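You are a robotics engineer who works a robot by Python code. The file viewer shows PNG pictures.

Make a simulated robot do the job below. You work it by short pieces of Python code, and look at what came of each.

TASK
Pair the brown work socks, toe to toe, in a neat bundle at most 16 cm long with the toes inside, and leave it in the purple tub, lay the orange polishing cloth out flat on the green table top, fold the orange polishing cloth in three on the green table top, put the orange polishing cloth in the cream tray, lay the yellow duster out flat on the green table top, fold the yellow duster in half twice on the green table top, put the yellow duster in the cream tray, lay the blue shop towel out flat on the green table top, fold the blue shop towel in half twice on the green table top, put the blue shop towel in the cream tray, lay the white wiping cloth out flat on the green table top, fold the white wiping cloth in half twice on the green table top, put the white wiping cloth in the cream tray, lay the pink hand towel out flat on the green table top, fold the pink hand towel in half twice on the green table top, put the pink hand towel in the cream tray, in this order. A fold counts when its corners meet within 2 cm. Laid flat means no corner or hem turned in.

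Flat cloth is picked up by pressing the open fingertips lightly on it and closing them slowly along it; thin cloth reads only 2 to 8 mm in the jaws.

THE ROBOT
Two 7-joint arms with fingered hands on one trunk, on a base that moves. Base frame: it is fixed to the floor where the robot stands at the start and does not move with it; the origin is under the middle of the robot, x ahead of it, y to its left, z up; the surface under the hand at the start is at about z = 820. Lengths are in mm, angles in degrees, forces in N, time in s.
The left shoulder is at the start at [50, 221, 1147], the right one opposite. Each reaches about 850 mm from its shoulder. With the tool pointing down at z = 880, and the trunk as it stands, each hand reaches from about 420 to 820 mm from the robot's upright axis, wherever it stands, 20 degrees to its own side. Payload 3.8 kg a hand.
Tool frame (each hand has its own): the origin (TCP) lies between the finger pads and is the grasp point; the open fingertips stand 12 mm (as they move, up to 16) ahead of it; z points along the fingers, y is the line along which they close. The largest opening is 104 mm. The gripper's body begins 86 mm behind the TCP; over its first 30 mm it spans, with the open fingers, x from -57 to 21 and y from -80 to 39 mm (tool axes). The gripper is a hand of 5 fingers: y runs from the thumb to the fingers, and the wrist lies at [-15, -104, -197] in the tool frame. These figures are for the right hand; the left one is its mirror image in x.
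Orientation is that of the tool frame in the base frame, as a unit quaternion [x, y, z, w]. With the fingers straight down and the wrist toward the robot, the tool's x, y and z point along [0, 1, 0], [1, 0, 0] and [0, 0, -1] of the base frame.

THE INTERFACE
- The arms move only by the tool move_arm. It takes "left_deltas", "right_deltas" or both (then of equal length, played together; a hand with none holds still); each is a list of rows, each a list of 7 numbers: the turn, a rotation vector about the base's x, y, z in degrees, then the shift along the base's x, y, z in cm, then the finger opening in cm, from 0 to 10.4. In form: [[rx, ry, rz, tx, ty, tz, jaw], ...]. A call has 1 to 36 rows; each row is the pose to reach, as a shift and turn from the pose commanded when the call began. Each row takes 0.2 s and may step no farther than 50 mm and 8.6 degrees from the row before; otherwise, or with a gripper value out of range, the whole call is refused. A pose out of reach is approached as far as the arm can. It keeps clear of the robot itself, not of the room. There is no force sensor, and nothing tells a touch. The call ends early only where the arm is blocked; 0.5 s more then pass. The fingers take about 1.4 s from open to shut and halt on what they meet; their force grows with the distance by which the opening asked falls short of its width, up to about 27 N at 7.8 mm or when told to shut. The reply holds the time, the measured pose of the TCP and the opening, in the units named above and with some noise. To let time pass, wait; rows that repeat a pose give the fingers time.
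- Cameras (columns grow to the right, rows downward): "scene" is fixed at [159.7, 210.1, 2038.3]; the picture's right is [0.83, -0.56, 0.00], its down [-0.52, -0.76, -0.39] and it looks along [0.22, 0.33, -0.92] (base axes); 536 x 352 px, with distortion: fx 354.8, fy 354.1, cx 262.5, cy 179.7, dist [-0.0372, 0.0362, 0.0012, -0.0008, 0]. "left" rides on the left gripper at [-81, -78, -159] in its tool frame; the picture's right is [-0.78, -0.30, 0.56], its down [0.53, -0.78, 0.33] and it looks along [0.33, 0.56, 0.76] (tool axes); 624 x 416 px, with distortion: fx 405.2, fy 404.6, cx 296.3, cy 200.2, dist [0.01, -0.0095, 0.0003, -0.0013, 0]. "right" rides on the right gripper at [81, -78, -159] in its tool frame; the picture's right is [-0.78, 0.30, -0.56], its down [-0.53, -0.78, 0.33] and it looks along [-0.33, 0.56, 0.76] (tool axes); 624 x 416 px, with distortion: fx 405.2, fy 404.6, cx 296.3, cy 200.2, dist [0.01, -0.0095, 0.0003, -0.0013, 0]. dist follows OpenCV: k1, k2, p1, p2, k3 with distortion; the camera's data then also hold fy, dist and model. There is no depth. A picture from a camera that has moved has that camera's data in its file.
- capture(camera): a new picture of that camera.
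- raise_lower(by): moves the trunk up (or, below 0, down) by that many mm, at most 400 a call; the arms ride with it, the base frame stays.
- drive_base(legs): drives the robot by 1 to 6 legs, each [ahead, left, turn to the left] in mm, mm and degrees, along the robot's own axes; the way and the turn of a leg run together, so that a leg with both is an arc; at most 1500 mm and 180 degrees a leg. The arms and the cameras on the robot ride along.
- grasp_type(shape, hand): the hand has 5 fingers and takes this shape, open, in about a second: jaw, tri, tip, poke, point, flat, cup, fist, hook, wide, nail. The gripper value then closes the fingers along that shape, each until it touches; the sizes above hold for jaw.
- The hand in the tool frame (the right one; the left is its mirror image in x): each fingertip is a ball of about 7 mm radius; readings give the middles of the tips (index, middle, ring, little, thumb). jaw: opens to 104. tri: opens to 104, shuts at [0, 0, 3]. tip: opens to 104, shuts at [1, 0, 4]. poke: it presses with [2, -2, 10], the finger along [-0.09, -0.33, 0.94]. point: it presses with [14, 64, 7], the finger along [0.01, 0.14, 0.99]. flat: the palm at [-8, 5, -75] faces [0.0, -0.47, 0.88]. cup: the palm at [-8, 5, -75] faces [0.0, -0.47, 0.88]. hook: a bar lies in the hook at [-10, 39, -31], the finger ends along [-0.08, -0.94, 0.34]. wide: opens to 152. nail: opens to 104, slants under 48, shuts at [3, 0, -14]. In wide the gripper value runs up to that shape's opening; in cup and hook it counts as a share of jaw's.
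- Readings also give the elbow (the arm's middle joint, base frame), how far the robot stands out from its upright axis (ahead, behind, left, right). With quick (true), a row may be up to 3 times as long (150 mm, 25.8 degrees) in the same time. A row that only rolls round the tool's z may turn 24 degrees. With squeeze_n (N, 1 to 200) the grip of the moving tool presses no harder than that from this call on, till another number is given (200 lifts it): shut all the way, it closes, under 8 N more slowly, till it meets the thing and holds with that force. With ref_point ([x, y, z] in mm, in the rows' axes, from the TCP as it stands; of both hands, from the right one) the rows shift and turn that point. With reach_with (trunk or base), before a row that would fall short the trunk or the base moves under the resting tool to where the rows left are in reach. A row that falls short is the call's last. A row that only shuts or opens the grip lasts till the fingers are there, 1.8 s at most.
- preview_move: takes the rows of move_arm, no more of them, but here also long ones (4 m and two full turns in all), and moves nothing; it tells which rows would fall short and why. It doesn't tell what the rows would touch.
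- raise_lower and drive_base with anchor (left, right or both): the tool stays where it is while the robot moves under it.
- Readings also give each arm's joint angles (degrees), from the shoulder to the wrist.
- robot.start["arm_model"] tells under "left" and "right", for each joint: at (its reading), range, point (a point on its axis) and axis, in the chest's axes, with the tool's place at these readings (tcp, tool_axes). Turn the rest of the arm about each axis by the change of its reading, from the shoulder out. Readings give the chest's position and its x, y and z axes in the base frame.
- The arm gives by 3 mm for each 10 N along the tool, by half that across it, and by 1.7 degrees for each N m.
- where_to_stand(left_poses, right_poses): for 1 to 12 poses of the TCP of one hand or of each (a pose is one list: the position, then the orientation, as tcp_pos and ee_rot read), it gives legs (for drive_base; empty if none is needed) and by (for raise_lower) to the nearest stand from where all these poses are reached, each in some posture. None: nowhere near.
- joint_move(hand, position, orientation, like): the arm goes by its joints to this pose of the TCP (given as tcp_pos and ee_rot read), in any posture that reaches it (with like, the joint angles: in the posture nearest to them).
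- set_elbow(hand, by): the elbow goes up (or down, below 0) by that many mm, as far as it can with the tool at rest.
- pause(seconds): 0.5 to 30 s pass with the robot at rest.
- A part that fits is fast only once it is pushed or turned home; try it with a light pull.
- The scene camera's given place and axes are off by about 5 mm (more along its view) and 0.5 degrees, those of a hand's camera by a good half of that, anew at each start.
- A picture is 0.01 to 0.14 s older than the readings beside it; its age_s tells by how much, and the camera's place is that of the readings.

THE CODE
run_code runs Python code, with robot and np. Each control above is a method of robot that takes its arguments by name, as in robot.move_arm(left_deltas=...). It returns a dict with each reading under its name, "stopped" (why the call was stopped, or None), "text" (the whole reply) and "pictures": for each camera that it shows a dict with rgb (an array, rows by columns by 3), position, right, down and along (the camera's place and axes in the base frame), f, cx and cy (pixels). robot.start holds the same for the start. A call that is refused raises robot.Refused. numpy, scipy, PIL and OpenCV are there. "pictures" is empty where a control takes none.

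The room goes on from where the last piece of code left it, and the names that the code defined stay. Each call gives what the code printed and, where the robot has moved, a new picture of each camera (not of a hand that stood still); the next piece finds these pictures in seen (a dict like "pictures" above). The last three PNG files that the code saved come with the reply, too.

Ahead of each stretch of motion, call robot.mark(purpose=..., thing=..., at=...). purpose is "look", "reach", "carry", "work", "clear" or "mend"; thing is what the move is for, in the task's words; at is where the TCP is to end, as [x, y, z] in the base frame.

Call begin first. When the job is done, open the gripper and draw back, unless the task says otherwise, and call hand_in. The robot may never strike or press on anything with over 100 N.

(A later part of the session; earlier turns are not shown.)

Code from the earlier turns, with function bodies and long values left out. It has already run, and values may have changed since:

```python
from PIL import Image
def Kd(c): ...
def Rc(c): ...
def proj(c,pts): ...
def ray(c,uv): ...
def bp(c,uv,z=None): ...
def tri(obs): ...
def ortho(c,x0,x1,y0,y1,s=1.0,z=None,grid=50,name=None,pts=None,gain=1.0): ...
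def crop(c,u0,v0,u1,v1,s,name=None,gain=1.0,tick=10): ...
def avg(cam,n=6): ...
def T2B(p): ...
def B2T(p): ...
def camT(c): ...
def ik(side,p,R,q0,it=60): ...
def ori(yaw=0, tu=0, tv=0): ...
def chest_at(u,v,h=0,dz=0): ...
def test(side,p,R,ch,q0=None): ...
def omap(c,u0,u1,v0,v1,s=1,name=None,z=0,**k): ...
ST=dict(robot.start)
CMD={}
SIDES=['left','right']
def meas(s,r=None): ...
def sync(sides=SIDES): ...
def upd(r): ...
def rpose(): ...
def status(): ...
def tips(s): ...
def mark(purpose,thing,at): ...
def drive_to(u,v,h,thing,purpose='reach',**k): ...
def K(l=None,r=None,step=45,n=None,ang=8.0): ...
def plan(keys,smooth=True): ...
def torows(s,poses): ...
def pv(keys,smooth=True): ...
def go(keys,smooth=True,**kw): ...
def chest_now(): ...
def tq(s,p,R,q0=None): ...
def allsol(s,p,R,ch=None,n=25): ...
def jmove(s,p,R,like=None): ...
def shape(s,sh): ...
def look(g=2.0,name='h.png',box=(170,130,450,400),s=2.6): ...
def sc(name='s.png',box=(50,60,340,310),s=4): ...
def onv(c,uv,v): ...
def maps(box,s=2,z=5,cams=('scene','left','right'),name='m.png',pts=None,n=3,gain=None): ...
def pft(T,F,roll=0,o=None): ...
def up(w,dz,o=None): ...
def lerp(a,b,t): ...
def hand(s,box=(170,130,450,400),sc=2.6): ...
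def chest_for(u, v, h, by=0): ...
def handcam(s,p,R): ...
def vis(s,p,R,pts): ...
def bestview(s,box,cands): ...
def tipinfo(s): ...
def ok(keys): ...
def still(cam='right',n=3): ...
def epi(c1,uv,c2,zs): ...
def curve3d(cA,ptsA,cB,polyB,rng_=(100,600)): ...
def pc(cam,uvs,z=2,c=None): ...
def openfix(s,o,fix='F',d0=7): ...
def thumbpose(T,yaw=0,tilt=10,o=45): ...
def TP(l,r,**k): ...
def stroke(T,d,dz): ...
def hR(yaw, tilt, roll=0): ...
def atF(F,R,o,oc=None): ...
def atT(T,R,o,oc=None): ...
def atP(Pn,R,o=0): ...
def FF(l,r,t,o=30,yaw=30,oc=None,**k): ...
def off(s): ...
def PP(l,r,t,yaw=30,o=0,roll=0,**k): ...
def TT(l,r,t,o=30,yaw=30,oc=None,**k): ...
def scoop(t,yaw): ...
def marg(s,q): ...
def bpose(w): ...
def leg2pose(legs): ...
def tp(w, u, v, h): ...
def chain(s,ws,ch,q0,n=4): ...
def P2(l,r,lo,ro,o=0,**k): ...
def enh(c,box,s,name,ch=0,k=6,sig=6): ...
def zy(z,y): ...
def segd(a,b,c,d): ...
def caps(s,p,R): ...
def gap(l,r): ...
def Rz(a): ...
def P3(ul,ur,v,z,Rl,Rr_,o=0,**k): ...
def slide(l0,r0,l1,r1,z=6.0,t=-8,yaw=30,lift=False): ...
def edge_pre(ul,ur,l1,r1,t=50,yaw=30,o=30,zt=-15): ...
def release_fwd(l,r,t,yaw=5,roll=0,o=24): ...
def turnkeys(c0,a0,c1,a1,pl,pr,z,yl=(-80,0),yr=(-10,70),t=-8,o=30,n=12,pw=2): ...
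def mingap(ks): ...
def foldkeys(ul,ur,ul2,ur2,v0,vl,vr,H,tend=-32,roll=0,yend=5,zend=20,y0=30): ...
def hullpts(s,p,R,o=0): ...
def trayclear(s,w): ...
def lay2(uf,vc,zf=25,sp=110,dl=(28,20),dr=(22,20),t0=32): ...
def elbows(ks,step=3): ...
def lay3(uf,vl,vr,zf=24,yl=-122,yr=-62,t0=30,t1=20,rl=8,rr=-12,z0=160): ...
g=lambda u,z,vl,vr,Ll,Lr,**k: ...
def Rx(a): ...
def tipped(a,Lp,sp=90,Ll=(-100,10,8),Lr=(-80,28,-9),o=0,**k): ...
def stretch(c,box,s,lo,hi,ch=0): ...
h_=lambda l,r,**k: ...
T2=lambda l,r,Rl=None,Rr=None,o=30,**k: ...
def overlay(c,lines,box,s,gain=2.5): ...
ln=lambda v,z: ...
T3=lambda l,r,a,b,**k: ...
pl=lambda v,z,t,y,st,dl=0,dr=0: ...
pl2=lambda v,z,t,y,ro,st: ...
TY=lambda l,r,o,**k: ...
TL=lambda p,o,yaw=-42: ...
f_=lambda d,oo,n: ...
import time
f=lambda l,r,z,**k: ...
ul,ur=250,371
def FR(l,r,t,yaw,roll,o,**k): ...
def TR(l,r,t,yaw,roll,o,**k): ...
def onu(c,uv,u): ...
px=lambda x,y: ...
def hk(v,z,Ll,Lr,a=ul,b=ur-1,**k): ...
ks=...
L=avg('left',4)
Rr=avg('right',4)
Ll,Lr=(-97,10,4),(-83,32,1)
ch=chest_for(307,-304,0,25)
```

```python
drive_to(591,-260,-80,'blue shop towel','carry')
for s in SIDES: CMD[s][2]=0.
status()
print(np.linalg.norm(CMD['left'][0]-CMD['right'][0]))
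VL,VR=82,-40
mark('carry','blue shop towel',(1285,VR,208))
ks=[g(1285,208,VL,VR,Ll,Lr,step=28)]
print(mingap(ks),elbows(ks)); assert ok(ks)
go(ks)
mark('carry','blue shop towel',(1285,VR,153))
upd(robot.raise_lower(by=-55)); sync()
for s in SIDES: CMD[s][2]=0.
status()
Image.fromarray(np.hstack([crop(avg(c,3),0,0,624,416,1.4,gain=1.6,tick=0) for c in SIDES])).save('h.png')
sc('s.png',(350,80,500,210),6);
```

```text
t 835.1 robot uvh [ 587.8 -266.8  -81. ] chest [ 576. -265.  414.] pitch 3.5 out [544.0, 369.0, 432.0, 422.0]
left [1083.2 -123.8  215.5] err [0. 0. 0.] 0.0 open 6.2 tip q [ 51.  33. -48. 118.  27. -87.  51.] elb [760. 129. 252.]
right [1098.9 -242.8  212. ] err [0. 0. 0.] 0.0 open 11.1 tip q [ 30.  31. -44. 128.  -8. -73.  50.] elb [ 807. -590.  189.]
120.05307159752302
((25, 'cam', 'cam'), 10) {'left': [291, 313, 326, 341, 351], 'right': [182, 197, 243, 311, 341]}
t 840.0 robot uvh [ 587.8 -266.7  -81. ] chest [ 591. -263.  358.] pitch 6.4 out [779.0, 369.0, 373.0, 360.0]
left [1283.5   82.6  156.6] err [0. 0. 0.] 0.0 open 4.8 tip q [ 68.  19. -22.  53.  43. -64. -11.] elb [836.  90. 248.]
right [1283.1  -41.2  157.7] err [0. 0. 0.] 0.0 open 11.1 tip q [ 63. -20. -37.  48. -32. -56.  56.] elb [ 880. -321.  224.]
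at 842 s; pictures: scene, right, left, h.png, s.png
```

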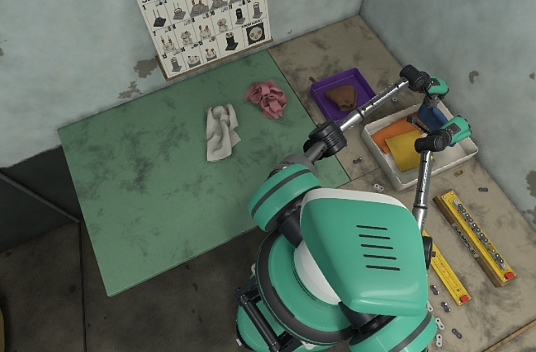

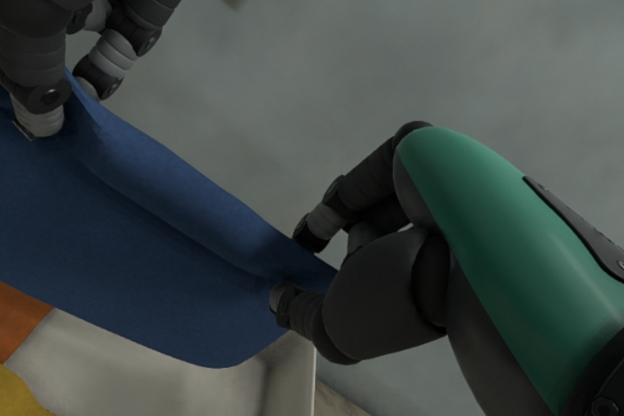

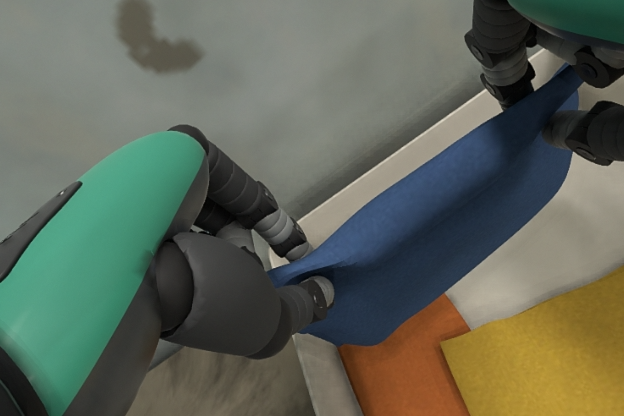

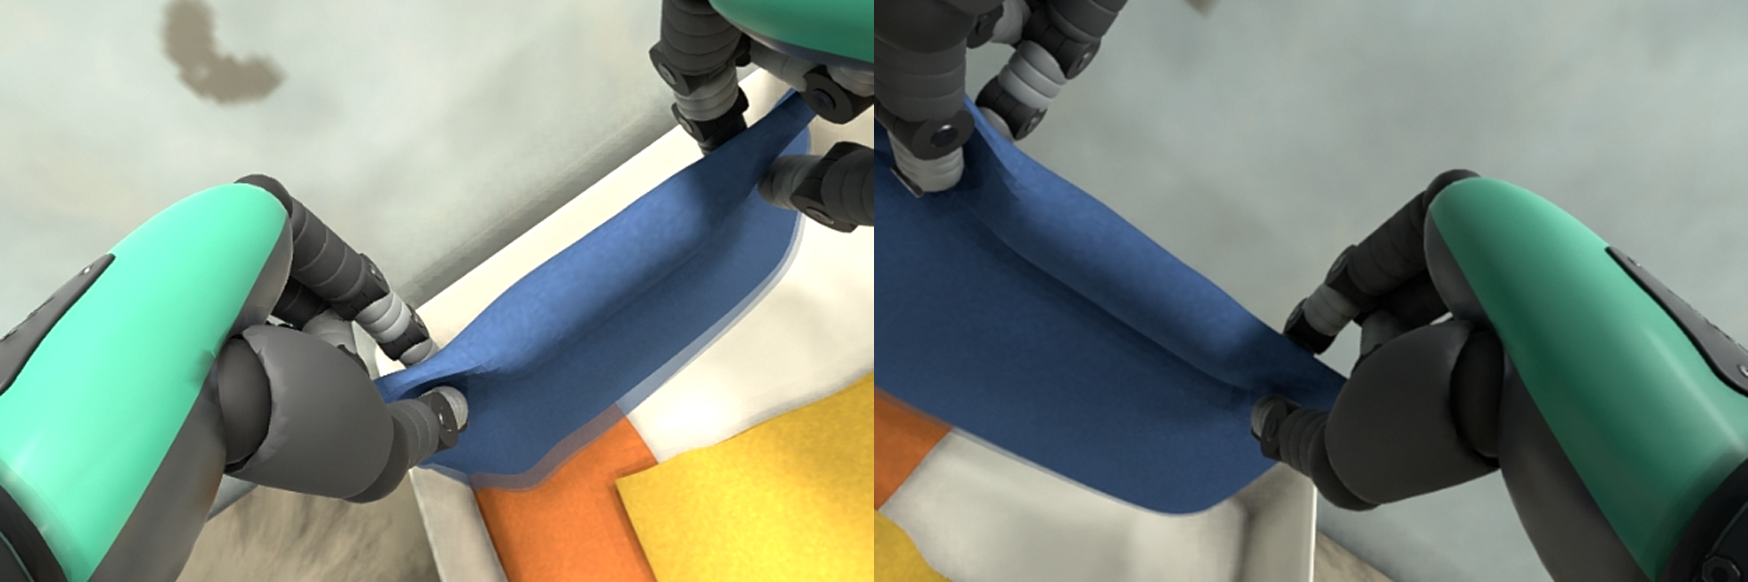

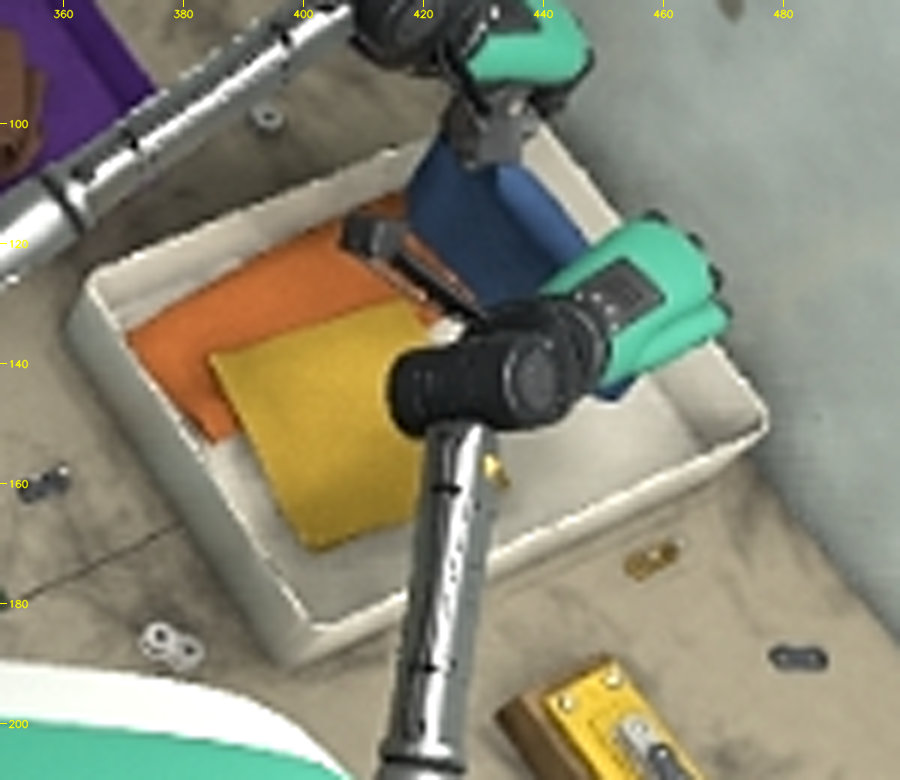

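```python
mark('carry','blue shop towel',(1205,VR,30))
Le,Re=(-98,8,4),(-82,29,1)
ks=[g(1300,135,VL,VR,Ll,Lr,step=10),g(1300,112,VL,VR,Ll,Lr,step=8),g(1279,91,VL,VR,Ll,Lr,step=10),g(1243,63,VL-1,VR-1,Ll,Lr,step=12),g(1217,41,VL-1,VR-1,Le,Re,step=10),g(1205,29,VL-1,VR-1,Le,Re,step=7)]
o=plan(ks)
print(mingap(ks),elbows(ks),[min(trayclear(s,w[:2]) for w in o[s]) for s in SIDES]); assert ok(ks)
go(ks)
status()
Image.fromarray(np.hstack([crop(avg(c,3),0,0,624,416,1.4,gain=1.6,tick=0) for c in SIDES])).save('h.png')
sc('s.png',(350,80,500,210),6);
```

```text
((23, 'cam', 'cam'), 15) {'left': [257, 263, 254, 228, 210, 204, 199, 199], 'right': [263, 273, 265, 243, 220, 207, 196, 193]} [(13, 9), (13, 9)]
t 846.5 robot uvh [ 587.7 -266.7  -81. ] chest [ 591. -263.  359.] pitch 6.4 out [702.0, 369.0, 413.0, 360.0]
left [1206.    80.8   32.3] err [ 1.4 -0.5 -0.1] 0.2 open 4.8 tip q [ 44.  27. -20.  73.  44. -59.  -8.] elb [755. 111. 160.]
right [1204.5  -40.    30.8] err [ 1.2  1.2 -1.2] 0.4 open 11.0 tip q [ 65.  -5. -81.  59.  -9. -65.  85.] elb [ 902. -381.  208.]
at 847 s; pictures: scene, right, left, h.png, s.png
```

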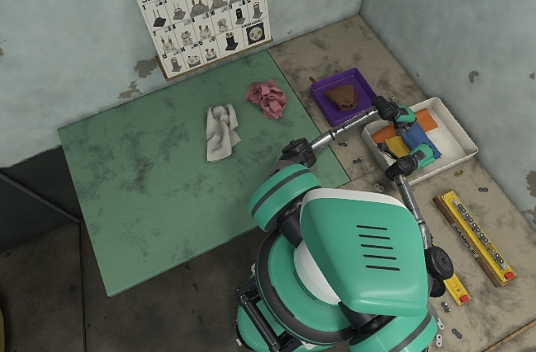

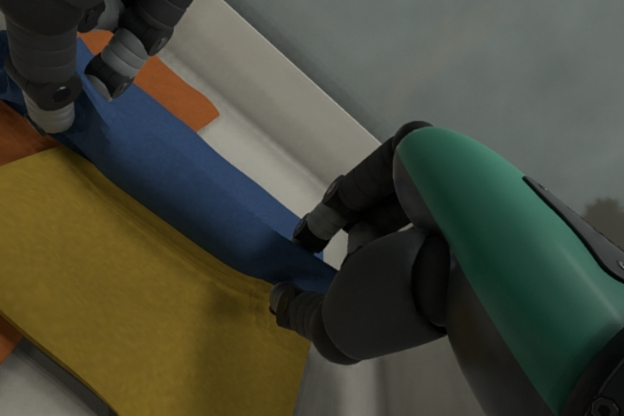

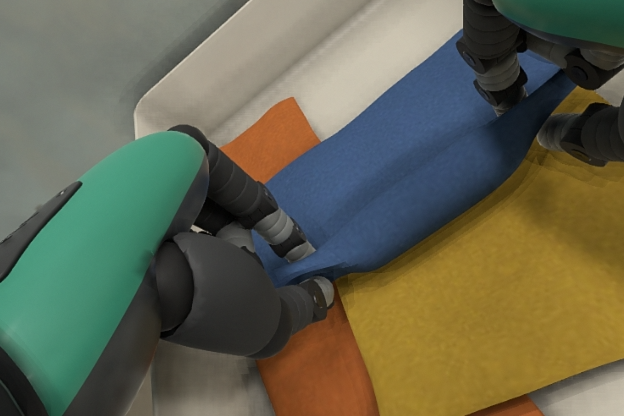

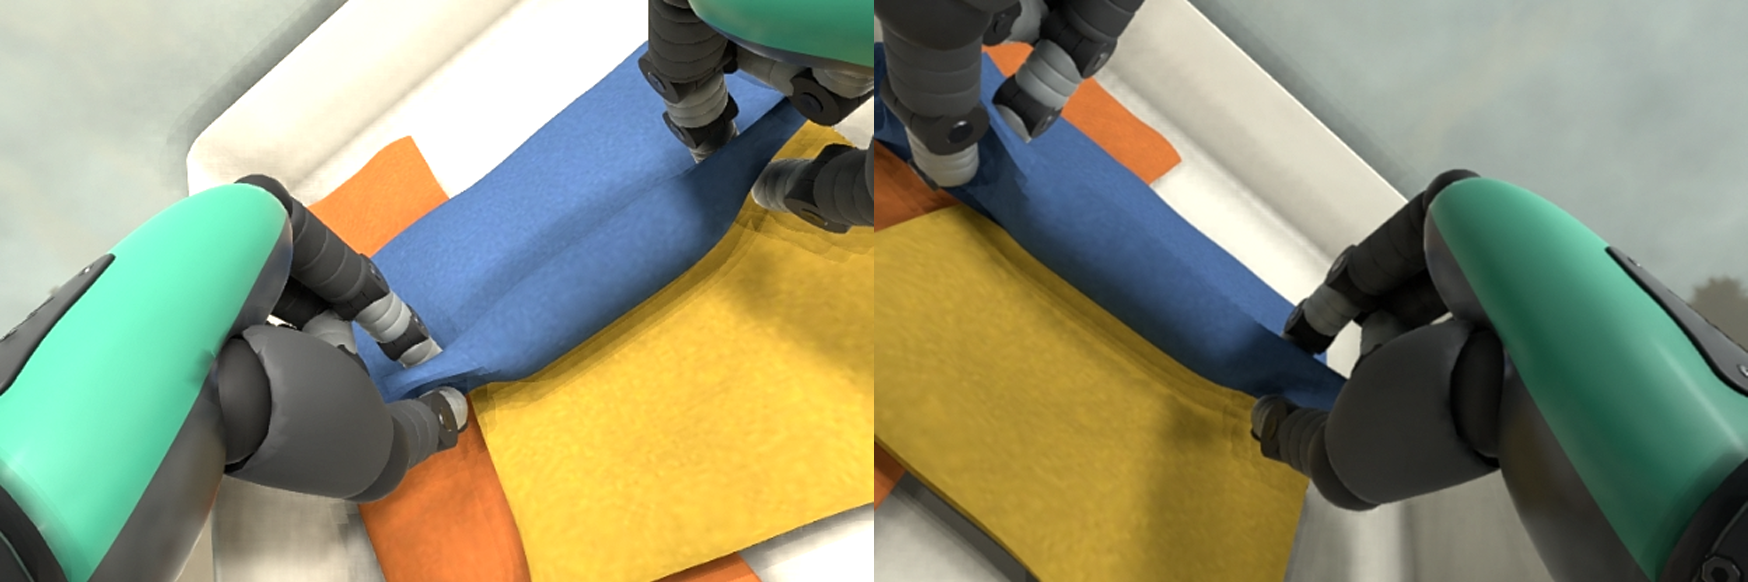

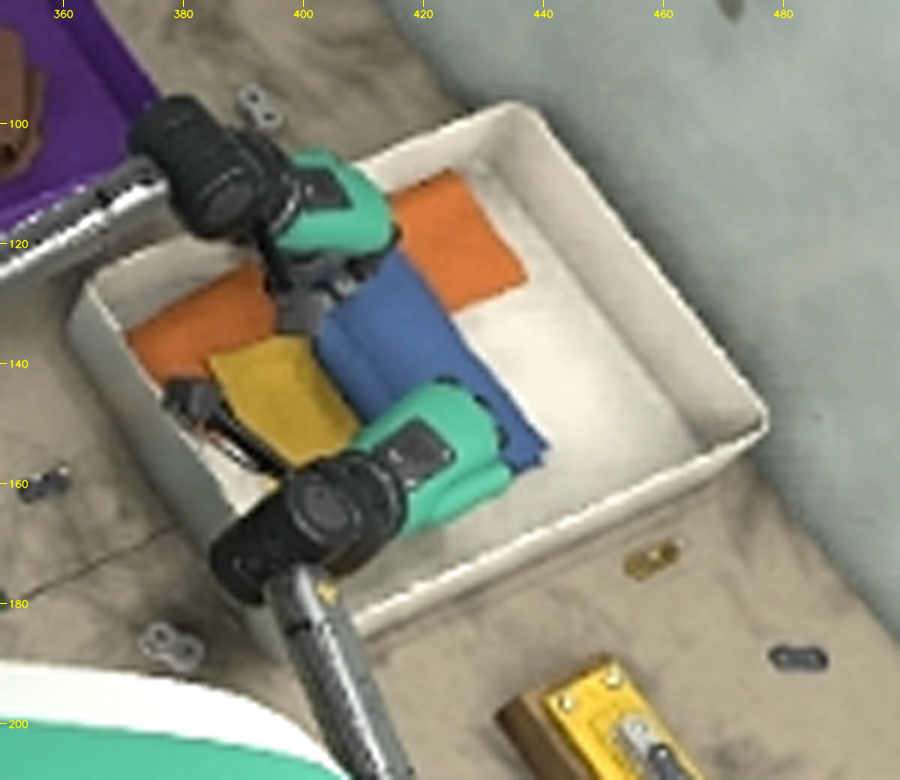

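```python
def tray_release(ofull=22):
    R_={s:CMD[s][1] for s in SIDES}; F0={s:CMD[s][0]+R_[s]@np.array([0,10.,4.0]) for s in SIDES}
    kk=lambda d,o,**k:K(l=atF(F0['left']+d,R_['left'],o),r=atF(F0['right']+d,R_['right'],o),**k)
    return kk
kk=tray_release()
mark('clear','blue shop towel',(1170,VR,140))
ks=[kk(np.array([0,0,0.]),24,n=3),kk(np.array([-20,0,8.]),26,n=3),kk(np.array([-30,0,36.]),28,n=2),kk(np.array([-20,0,110.]),30,step=30)]
o=plan(ks)
print(mingap(ks),elbows(ks),[min(trayclear(s,w[:2]) for w in o[s]) for s in SIDES]); assert ok(ks)
go(ks)
Image.fromarray(np.hstack([crop(avg(c,3),0,0,624,416,1.4,gain=1.6,tick=0) for c in SIDES])).save('h.png')
cs=maps((1100,1400,-120,170),s=2.2,z=12,gain={'scene':1.1,'left':1.4,'right':1.8})
```

```text
((24, 'cam', 'cam'), 0) {'left': [166, 168, 174, 205, 228], 'right': [195, 186, 178, 198, 217]} [(12, 9), (7, 12)]
at 849 s; pictures: scene, right, left, h.png, m.png
```

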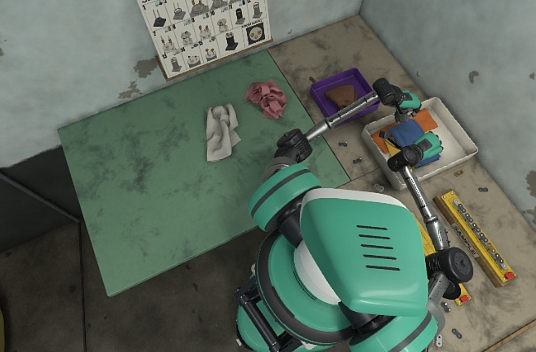

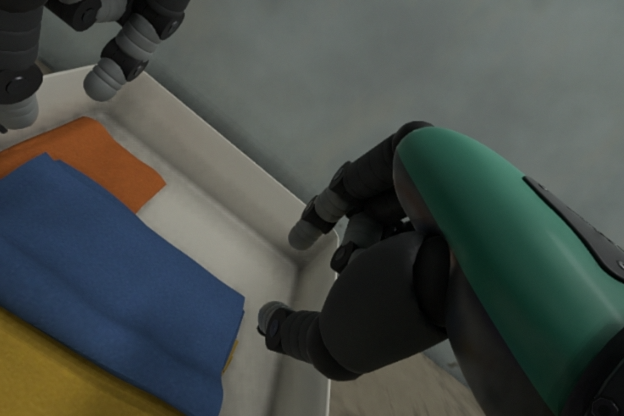

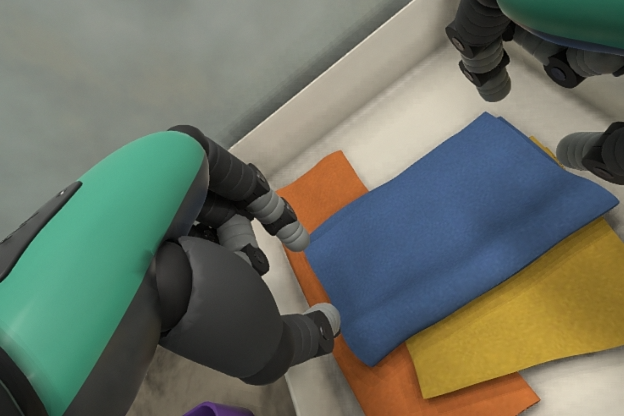

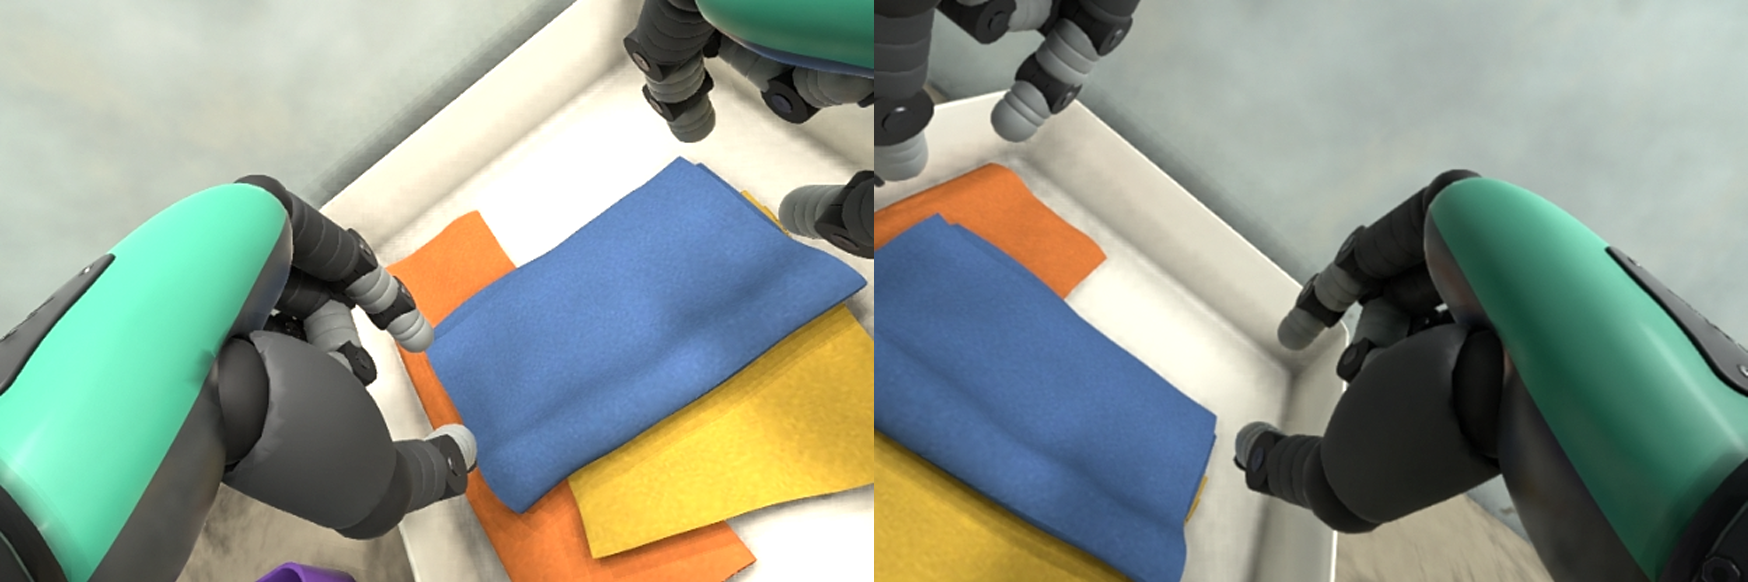

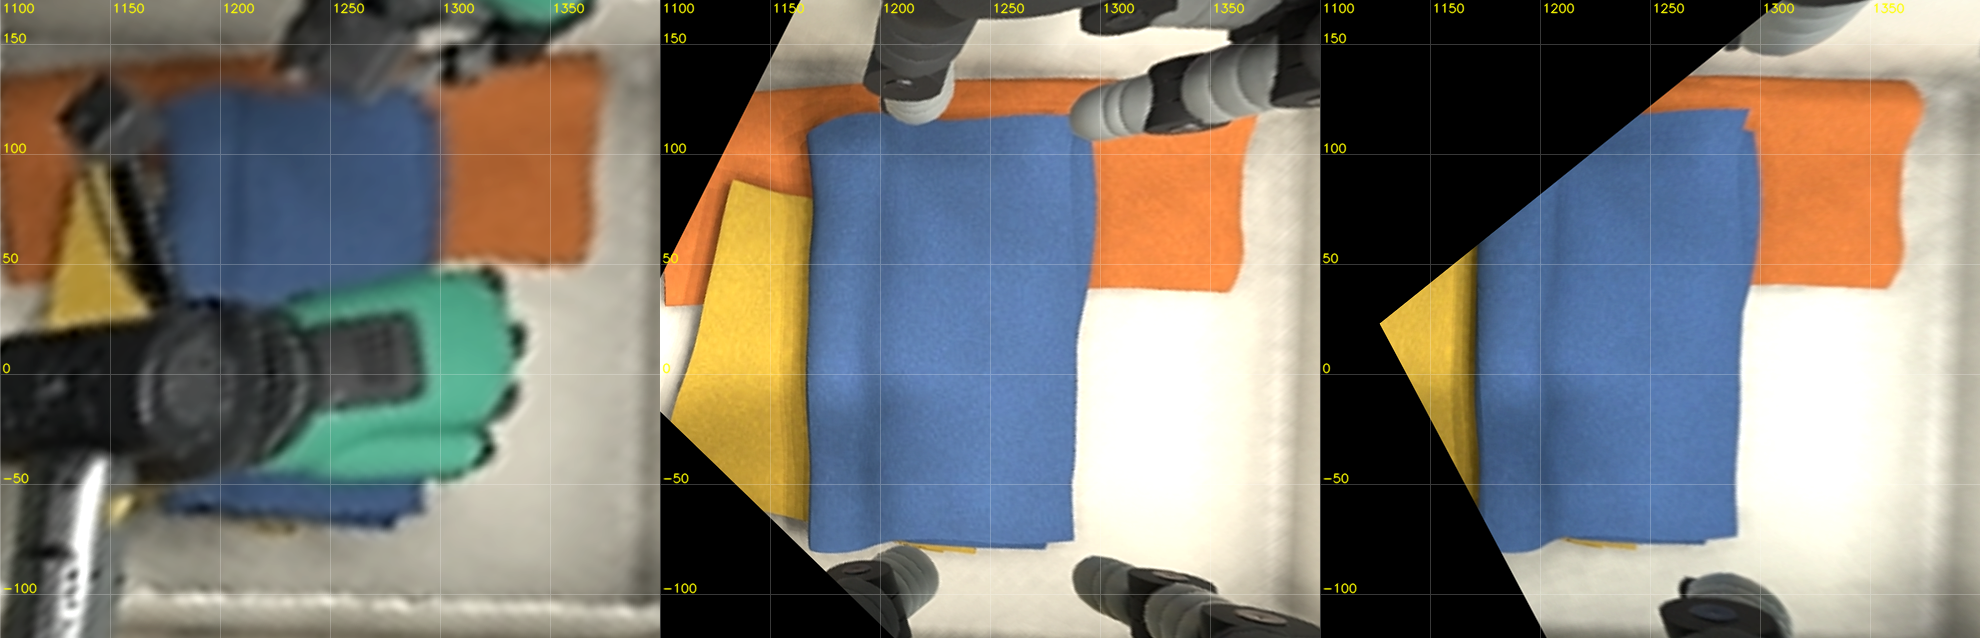

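```python
Rr=avg('right',8);L=avg('left',8)
a=omap(Rr,1250,1320,70,140,10,z=14,gain=2.6);b=omap(L,1250,1320,70,140,10,z=14,gain=1.8)
Image.fromarray(np.hstack([a,b])).save('m.png')
S=avg('scene',16)
Image.fromarray(omap(S,440,720,270,580,4,z=8,gain=1.25)).save('w.png')
```

```text
at 849 s; pictures: m.png, w.png
```

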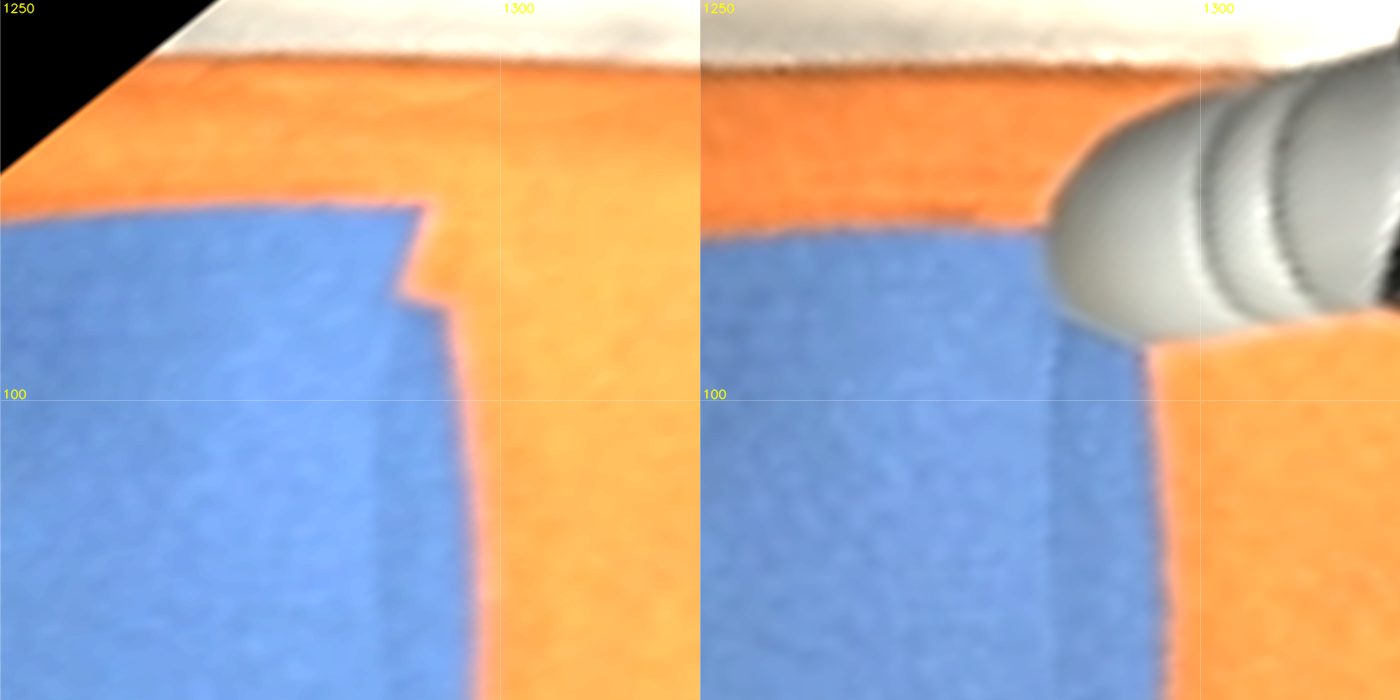

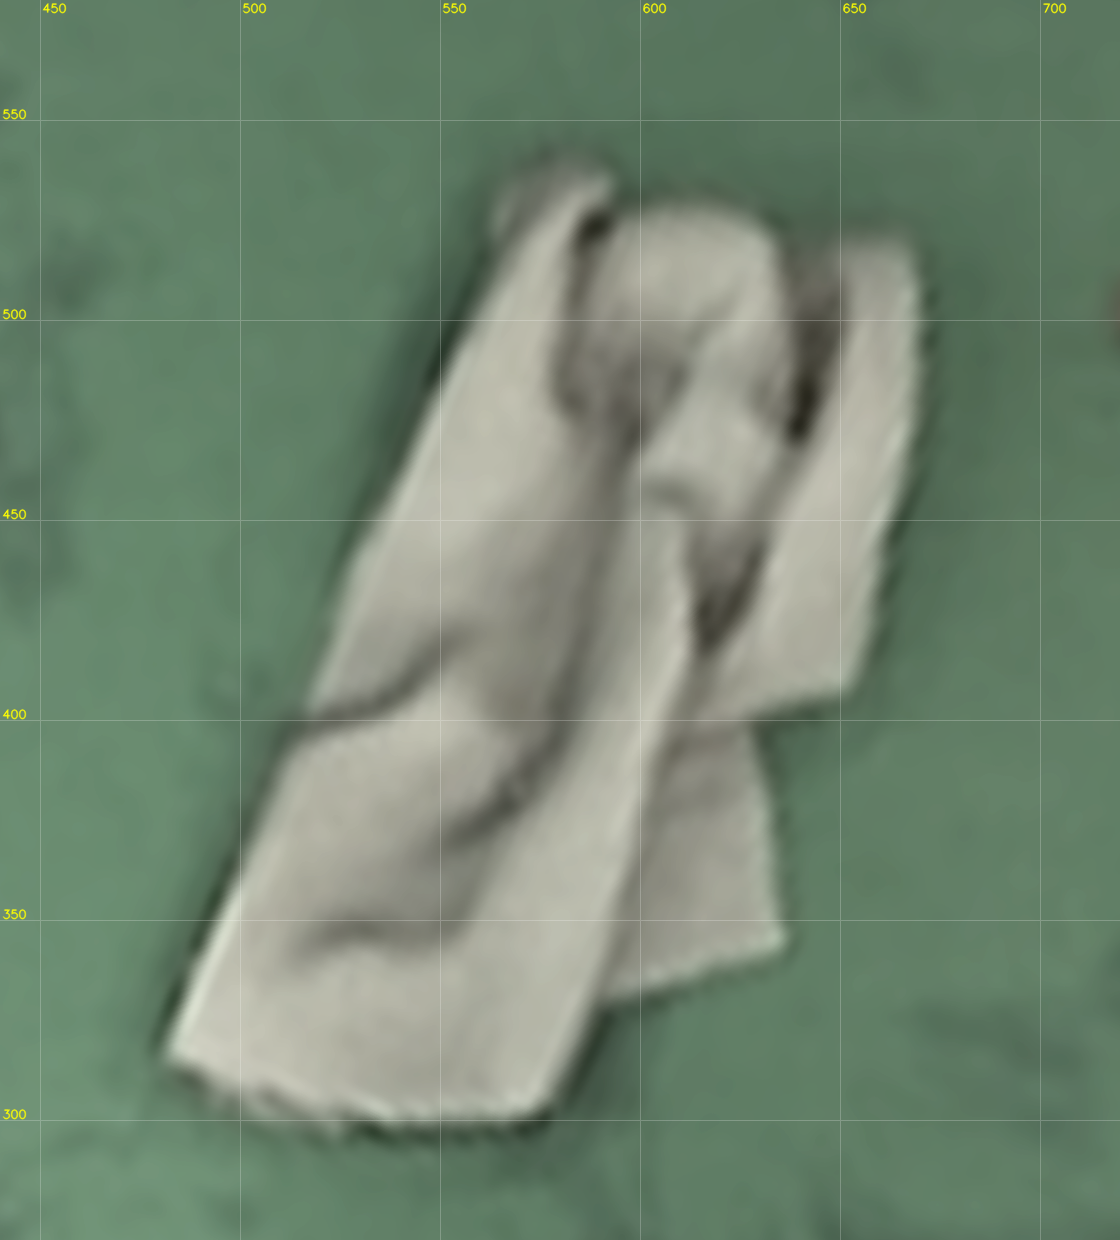

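```python
drive_to(400,-304,0,'white wiping cloth','reach')
status()
mark('reach','white wiping cloth',(650,340,110))
ks=[K(l=atT((470,300,105),hR(-30,18),30),r=atT((650,330,105),hR(18,18),30),step=40)]
print(mingap(ks),elbows(ks)); assert ok(ks)
go(ks)
L=avg('left',4);Rr=avg('right',4)
Image.fromarray(np.hstack([crop(c,0,0,624,416,1.5,gain=1.5,tick=0) for c in (L,Rr)])).save('h.png')
```

```text
t 853.3 robot uvh [ 398.5 -299.8   -0.8] chest [ 400. -297.  360.] pitch 6.4 out [676.0, 363.0, 443.0, 332.0]
left [160.9 337.3 141.5] err [0. 0. 0.] 0.0 open 30.4 tip q [ 46.  33. -16.  89.  46. -74.  -0.] elb [ 31. -68. 179.]
right [283.1 317.1 134.2] err [0. 0. 0.] 0.0 open 29.2 tip q [ 73.   0. -79.  78.   0. -79.  79.] elb [597.   9. 243.]
((9, 'cam', 'cam'), 2) {'left': [196, 194, 194, 201, 210], 'right': [227, 223, 241, 268, 263]}
at 856 s; pictures: scene, right, left, h.png
```

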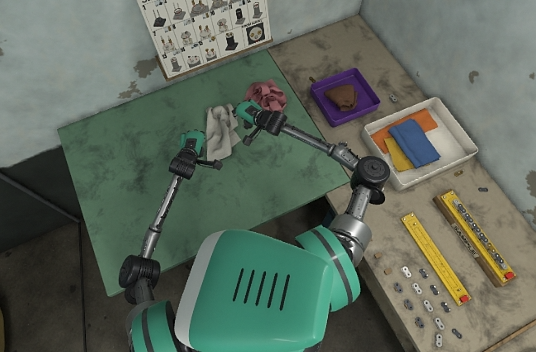

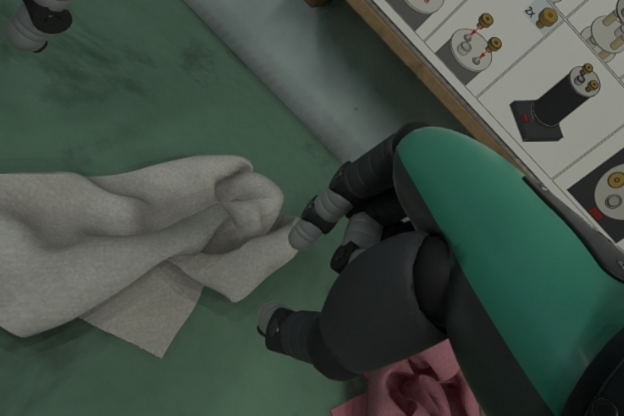

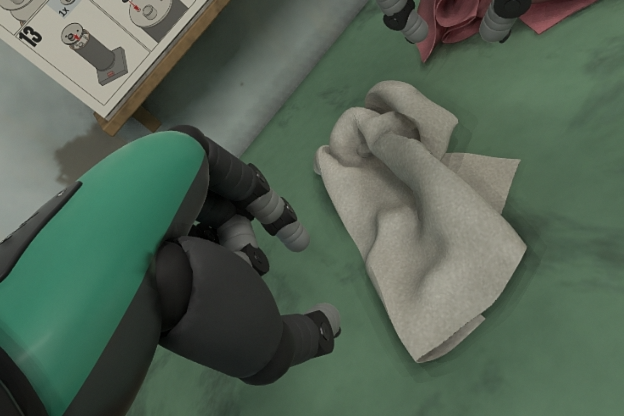

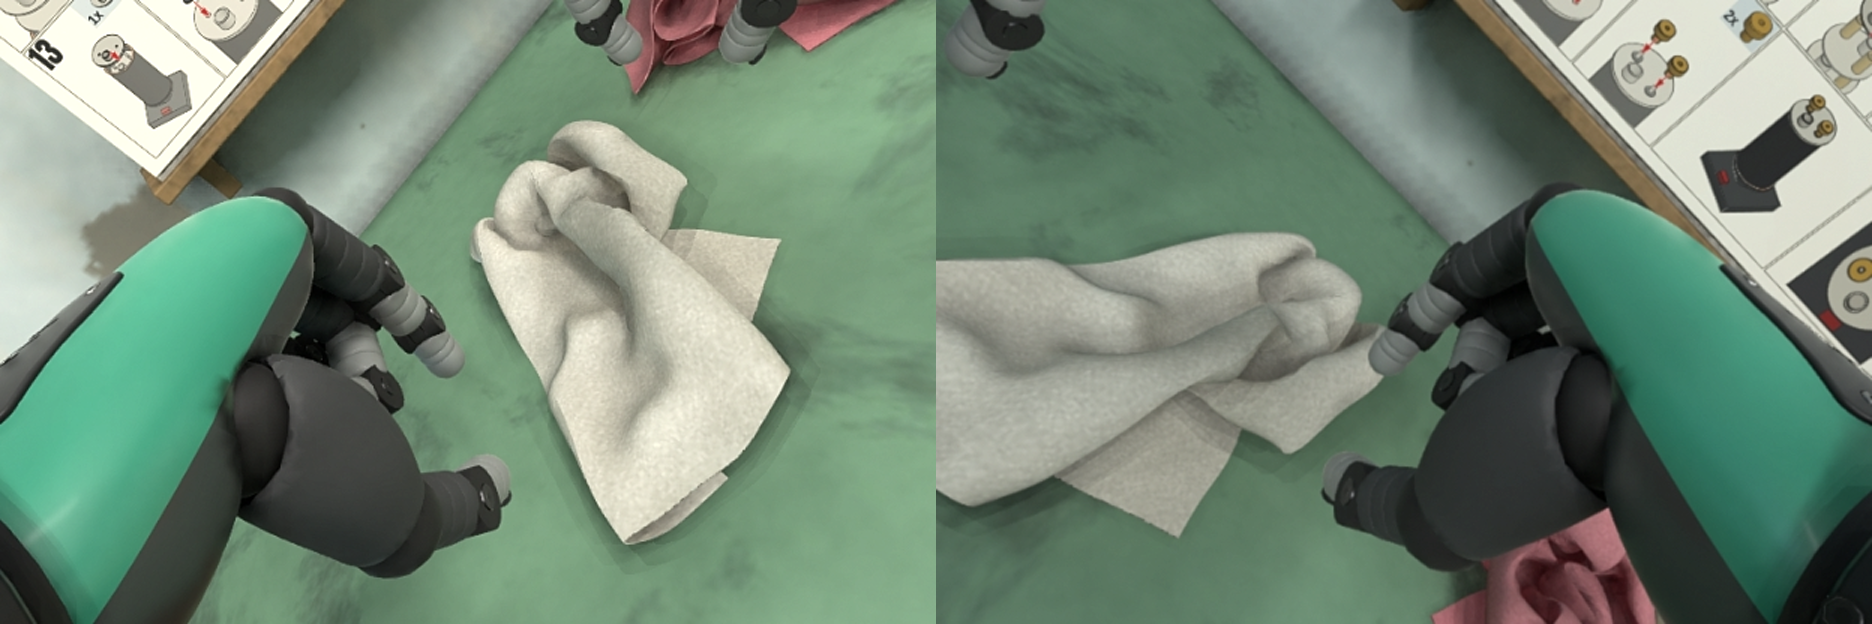

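```python
L=avg('left',10);Rr=avg('right',10)
crop(L,300,65,545,375,4.6,'a.png',gain=1.55,tick=20)
crop(Rr,0,140,320,370,4.6,'b.png',gain=2.1,tick=20)
Image.fromarray(np.hstack([omap(L,450,700,270,570,3.4,z=10,gain=1.55),omap(Rr,450,700,270,570,3.4,z=10,gain=2.1)])).save('m.png')
```

```text
at 856 s; pictures: a.png, b.png, m.png
```

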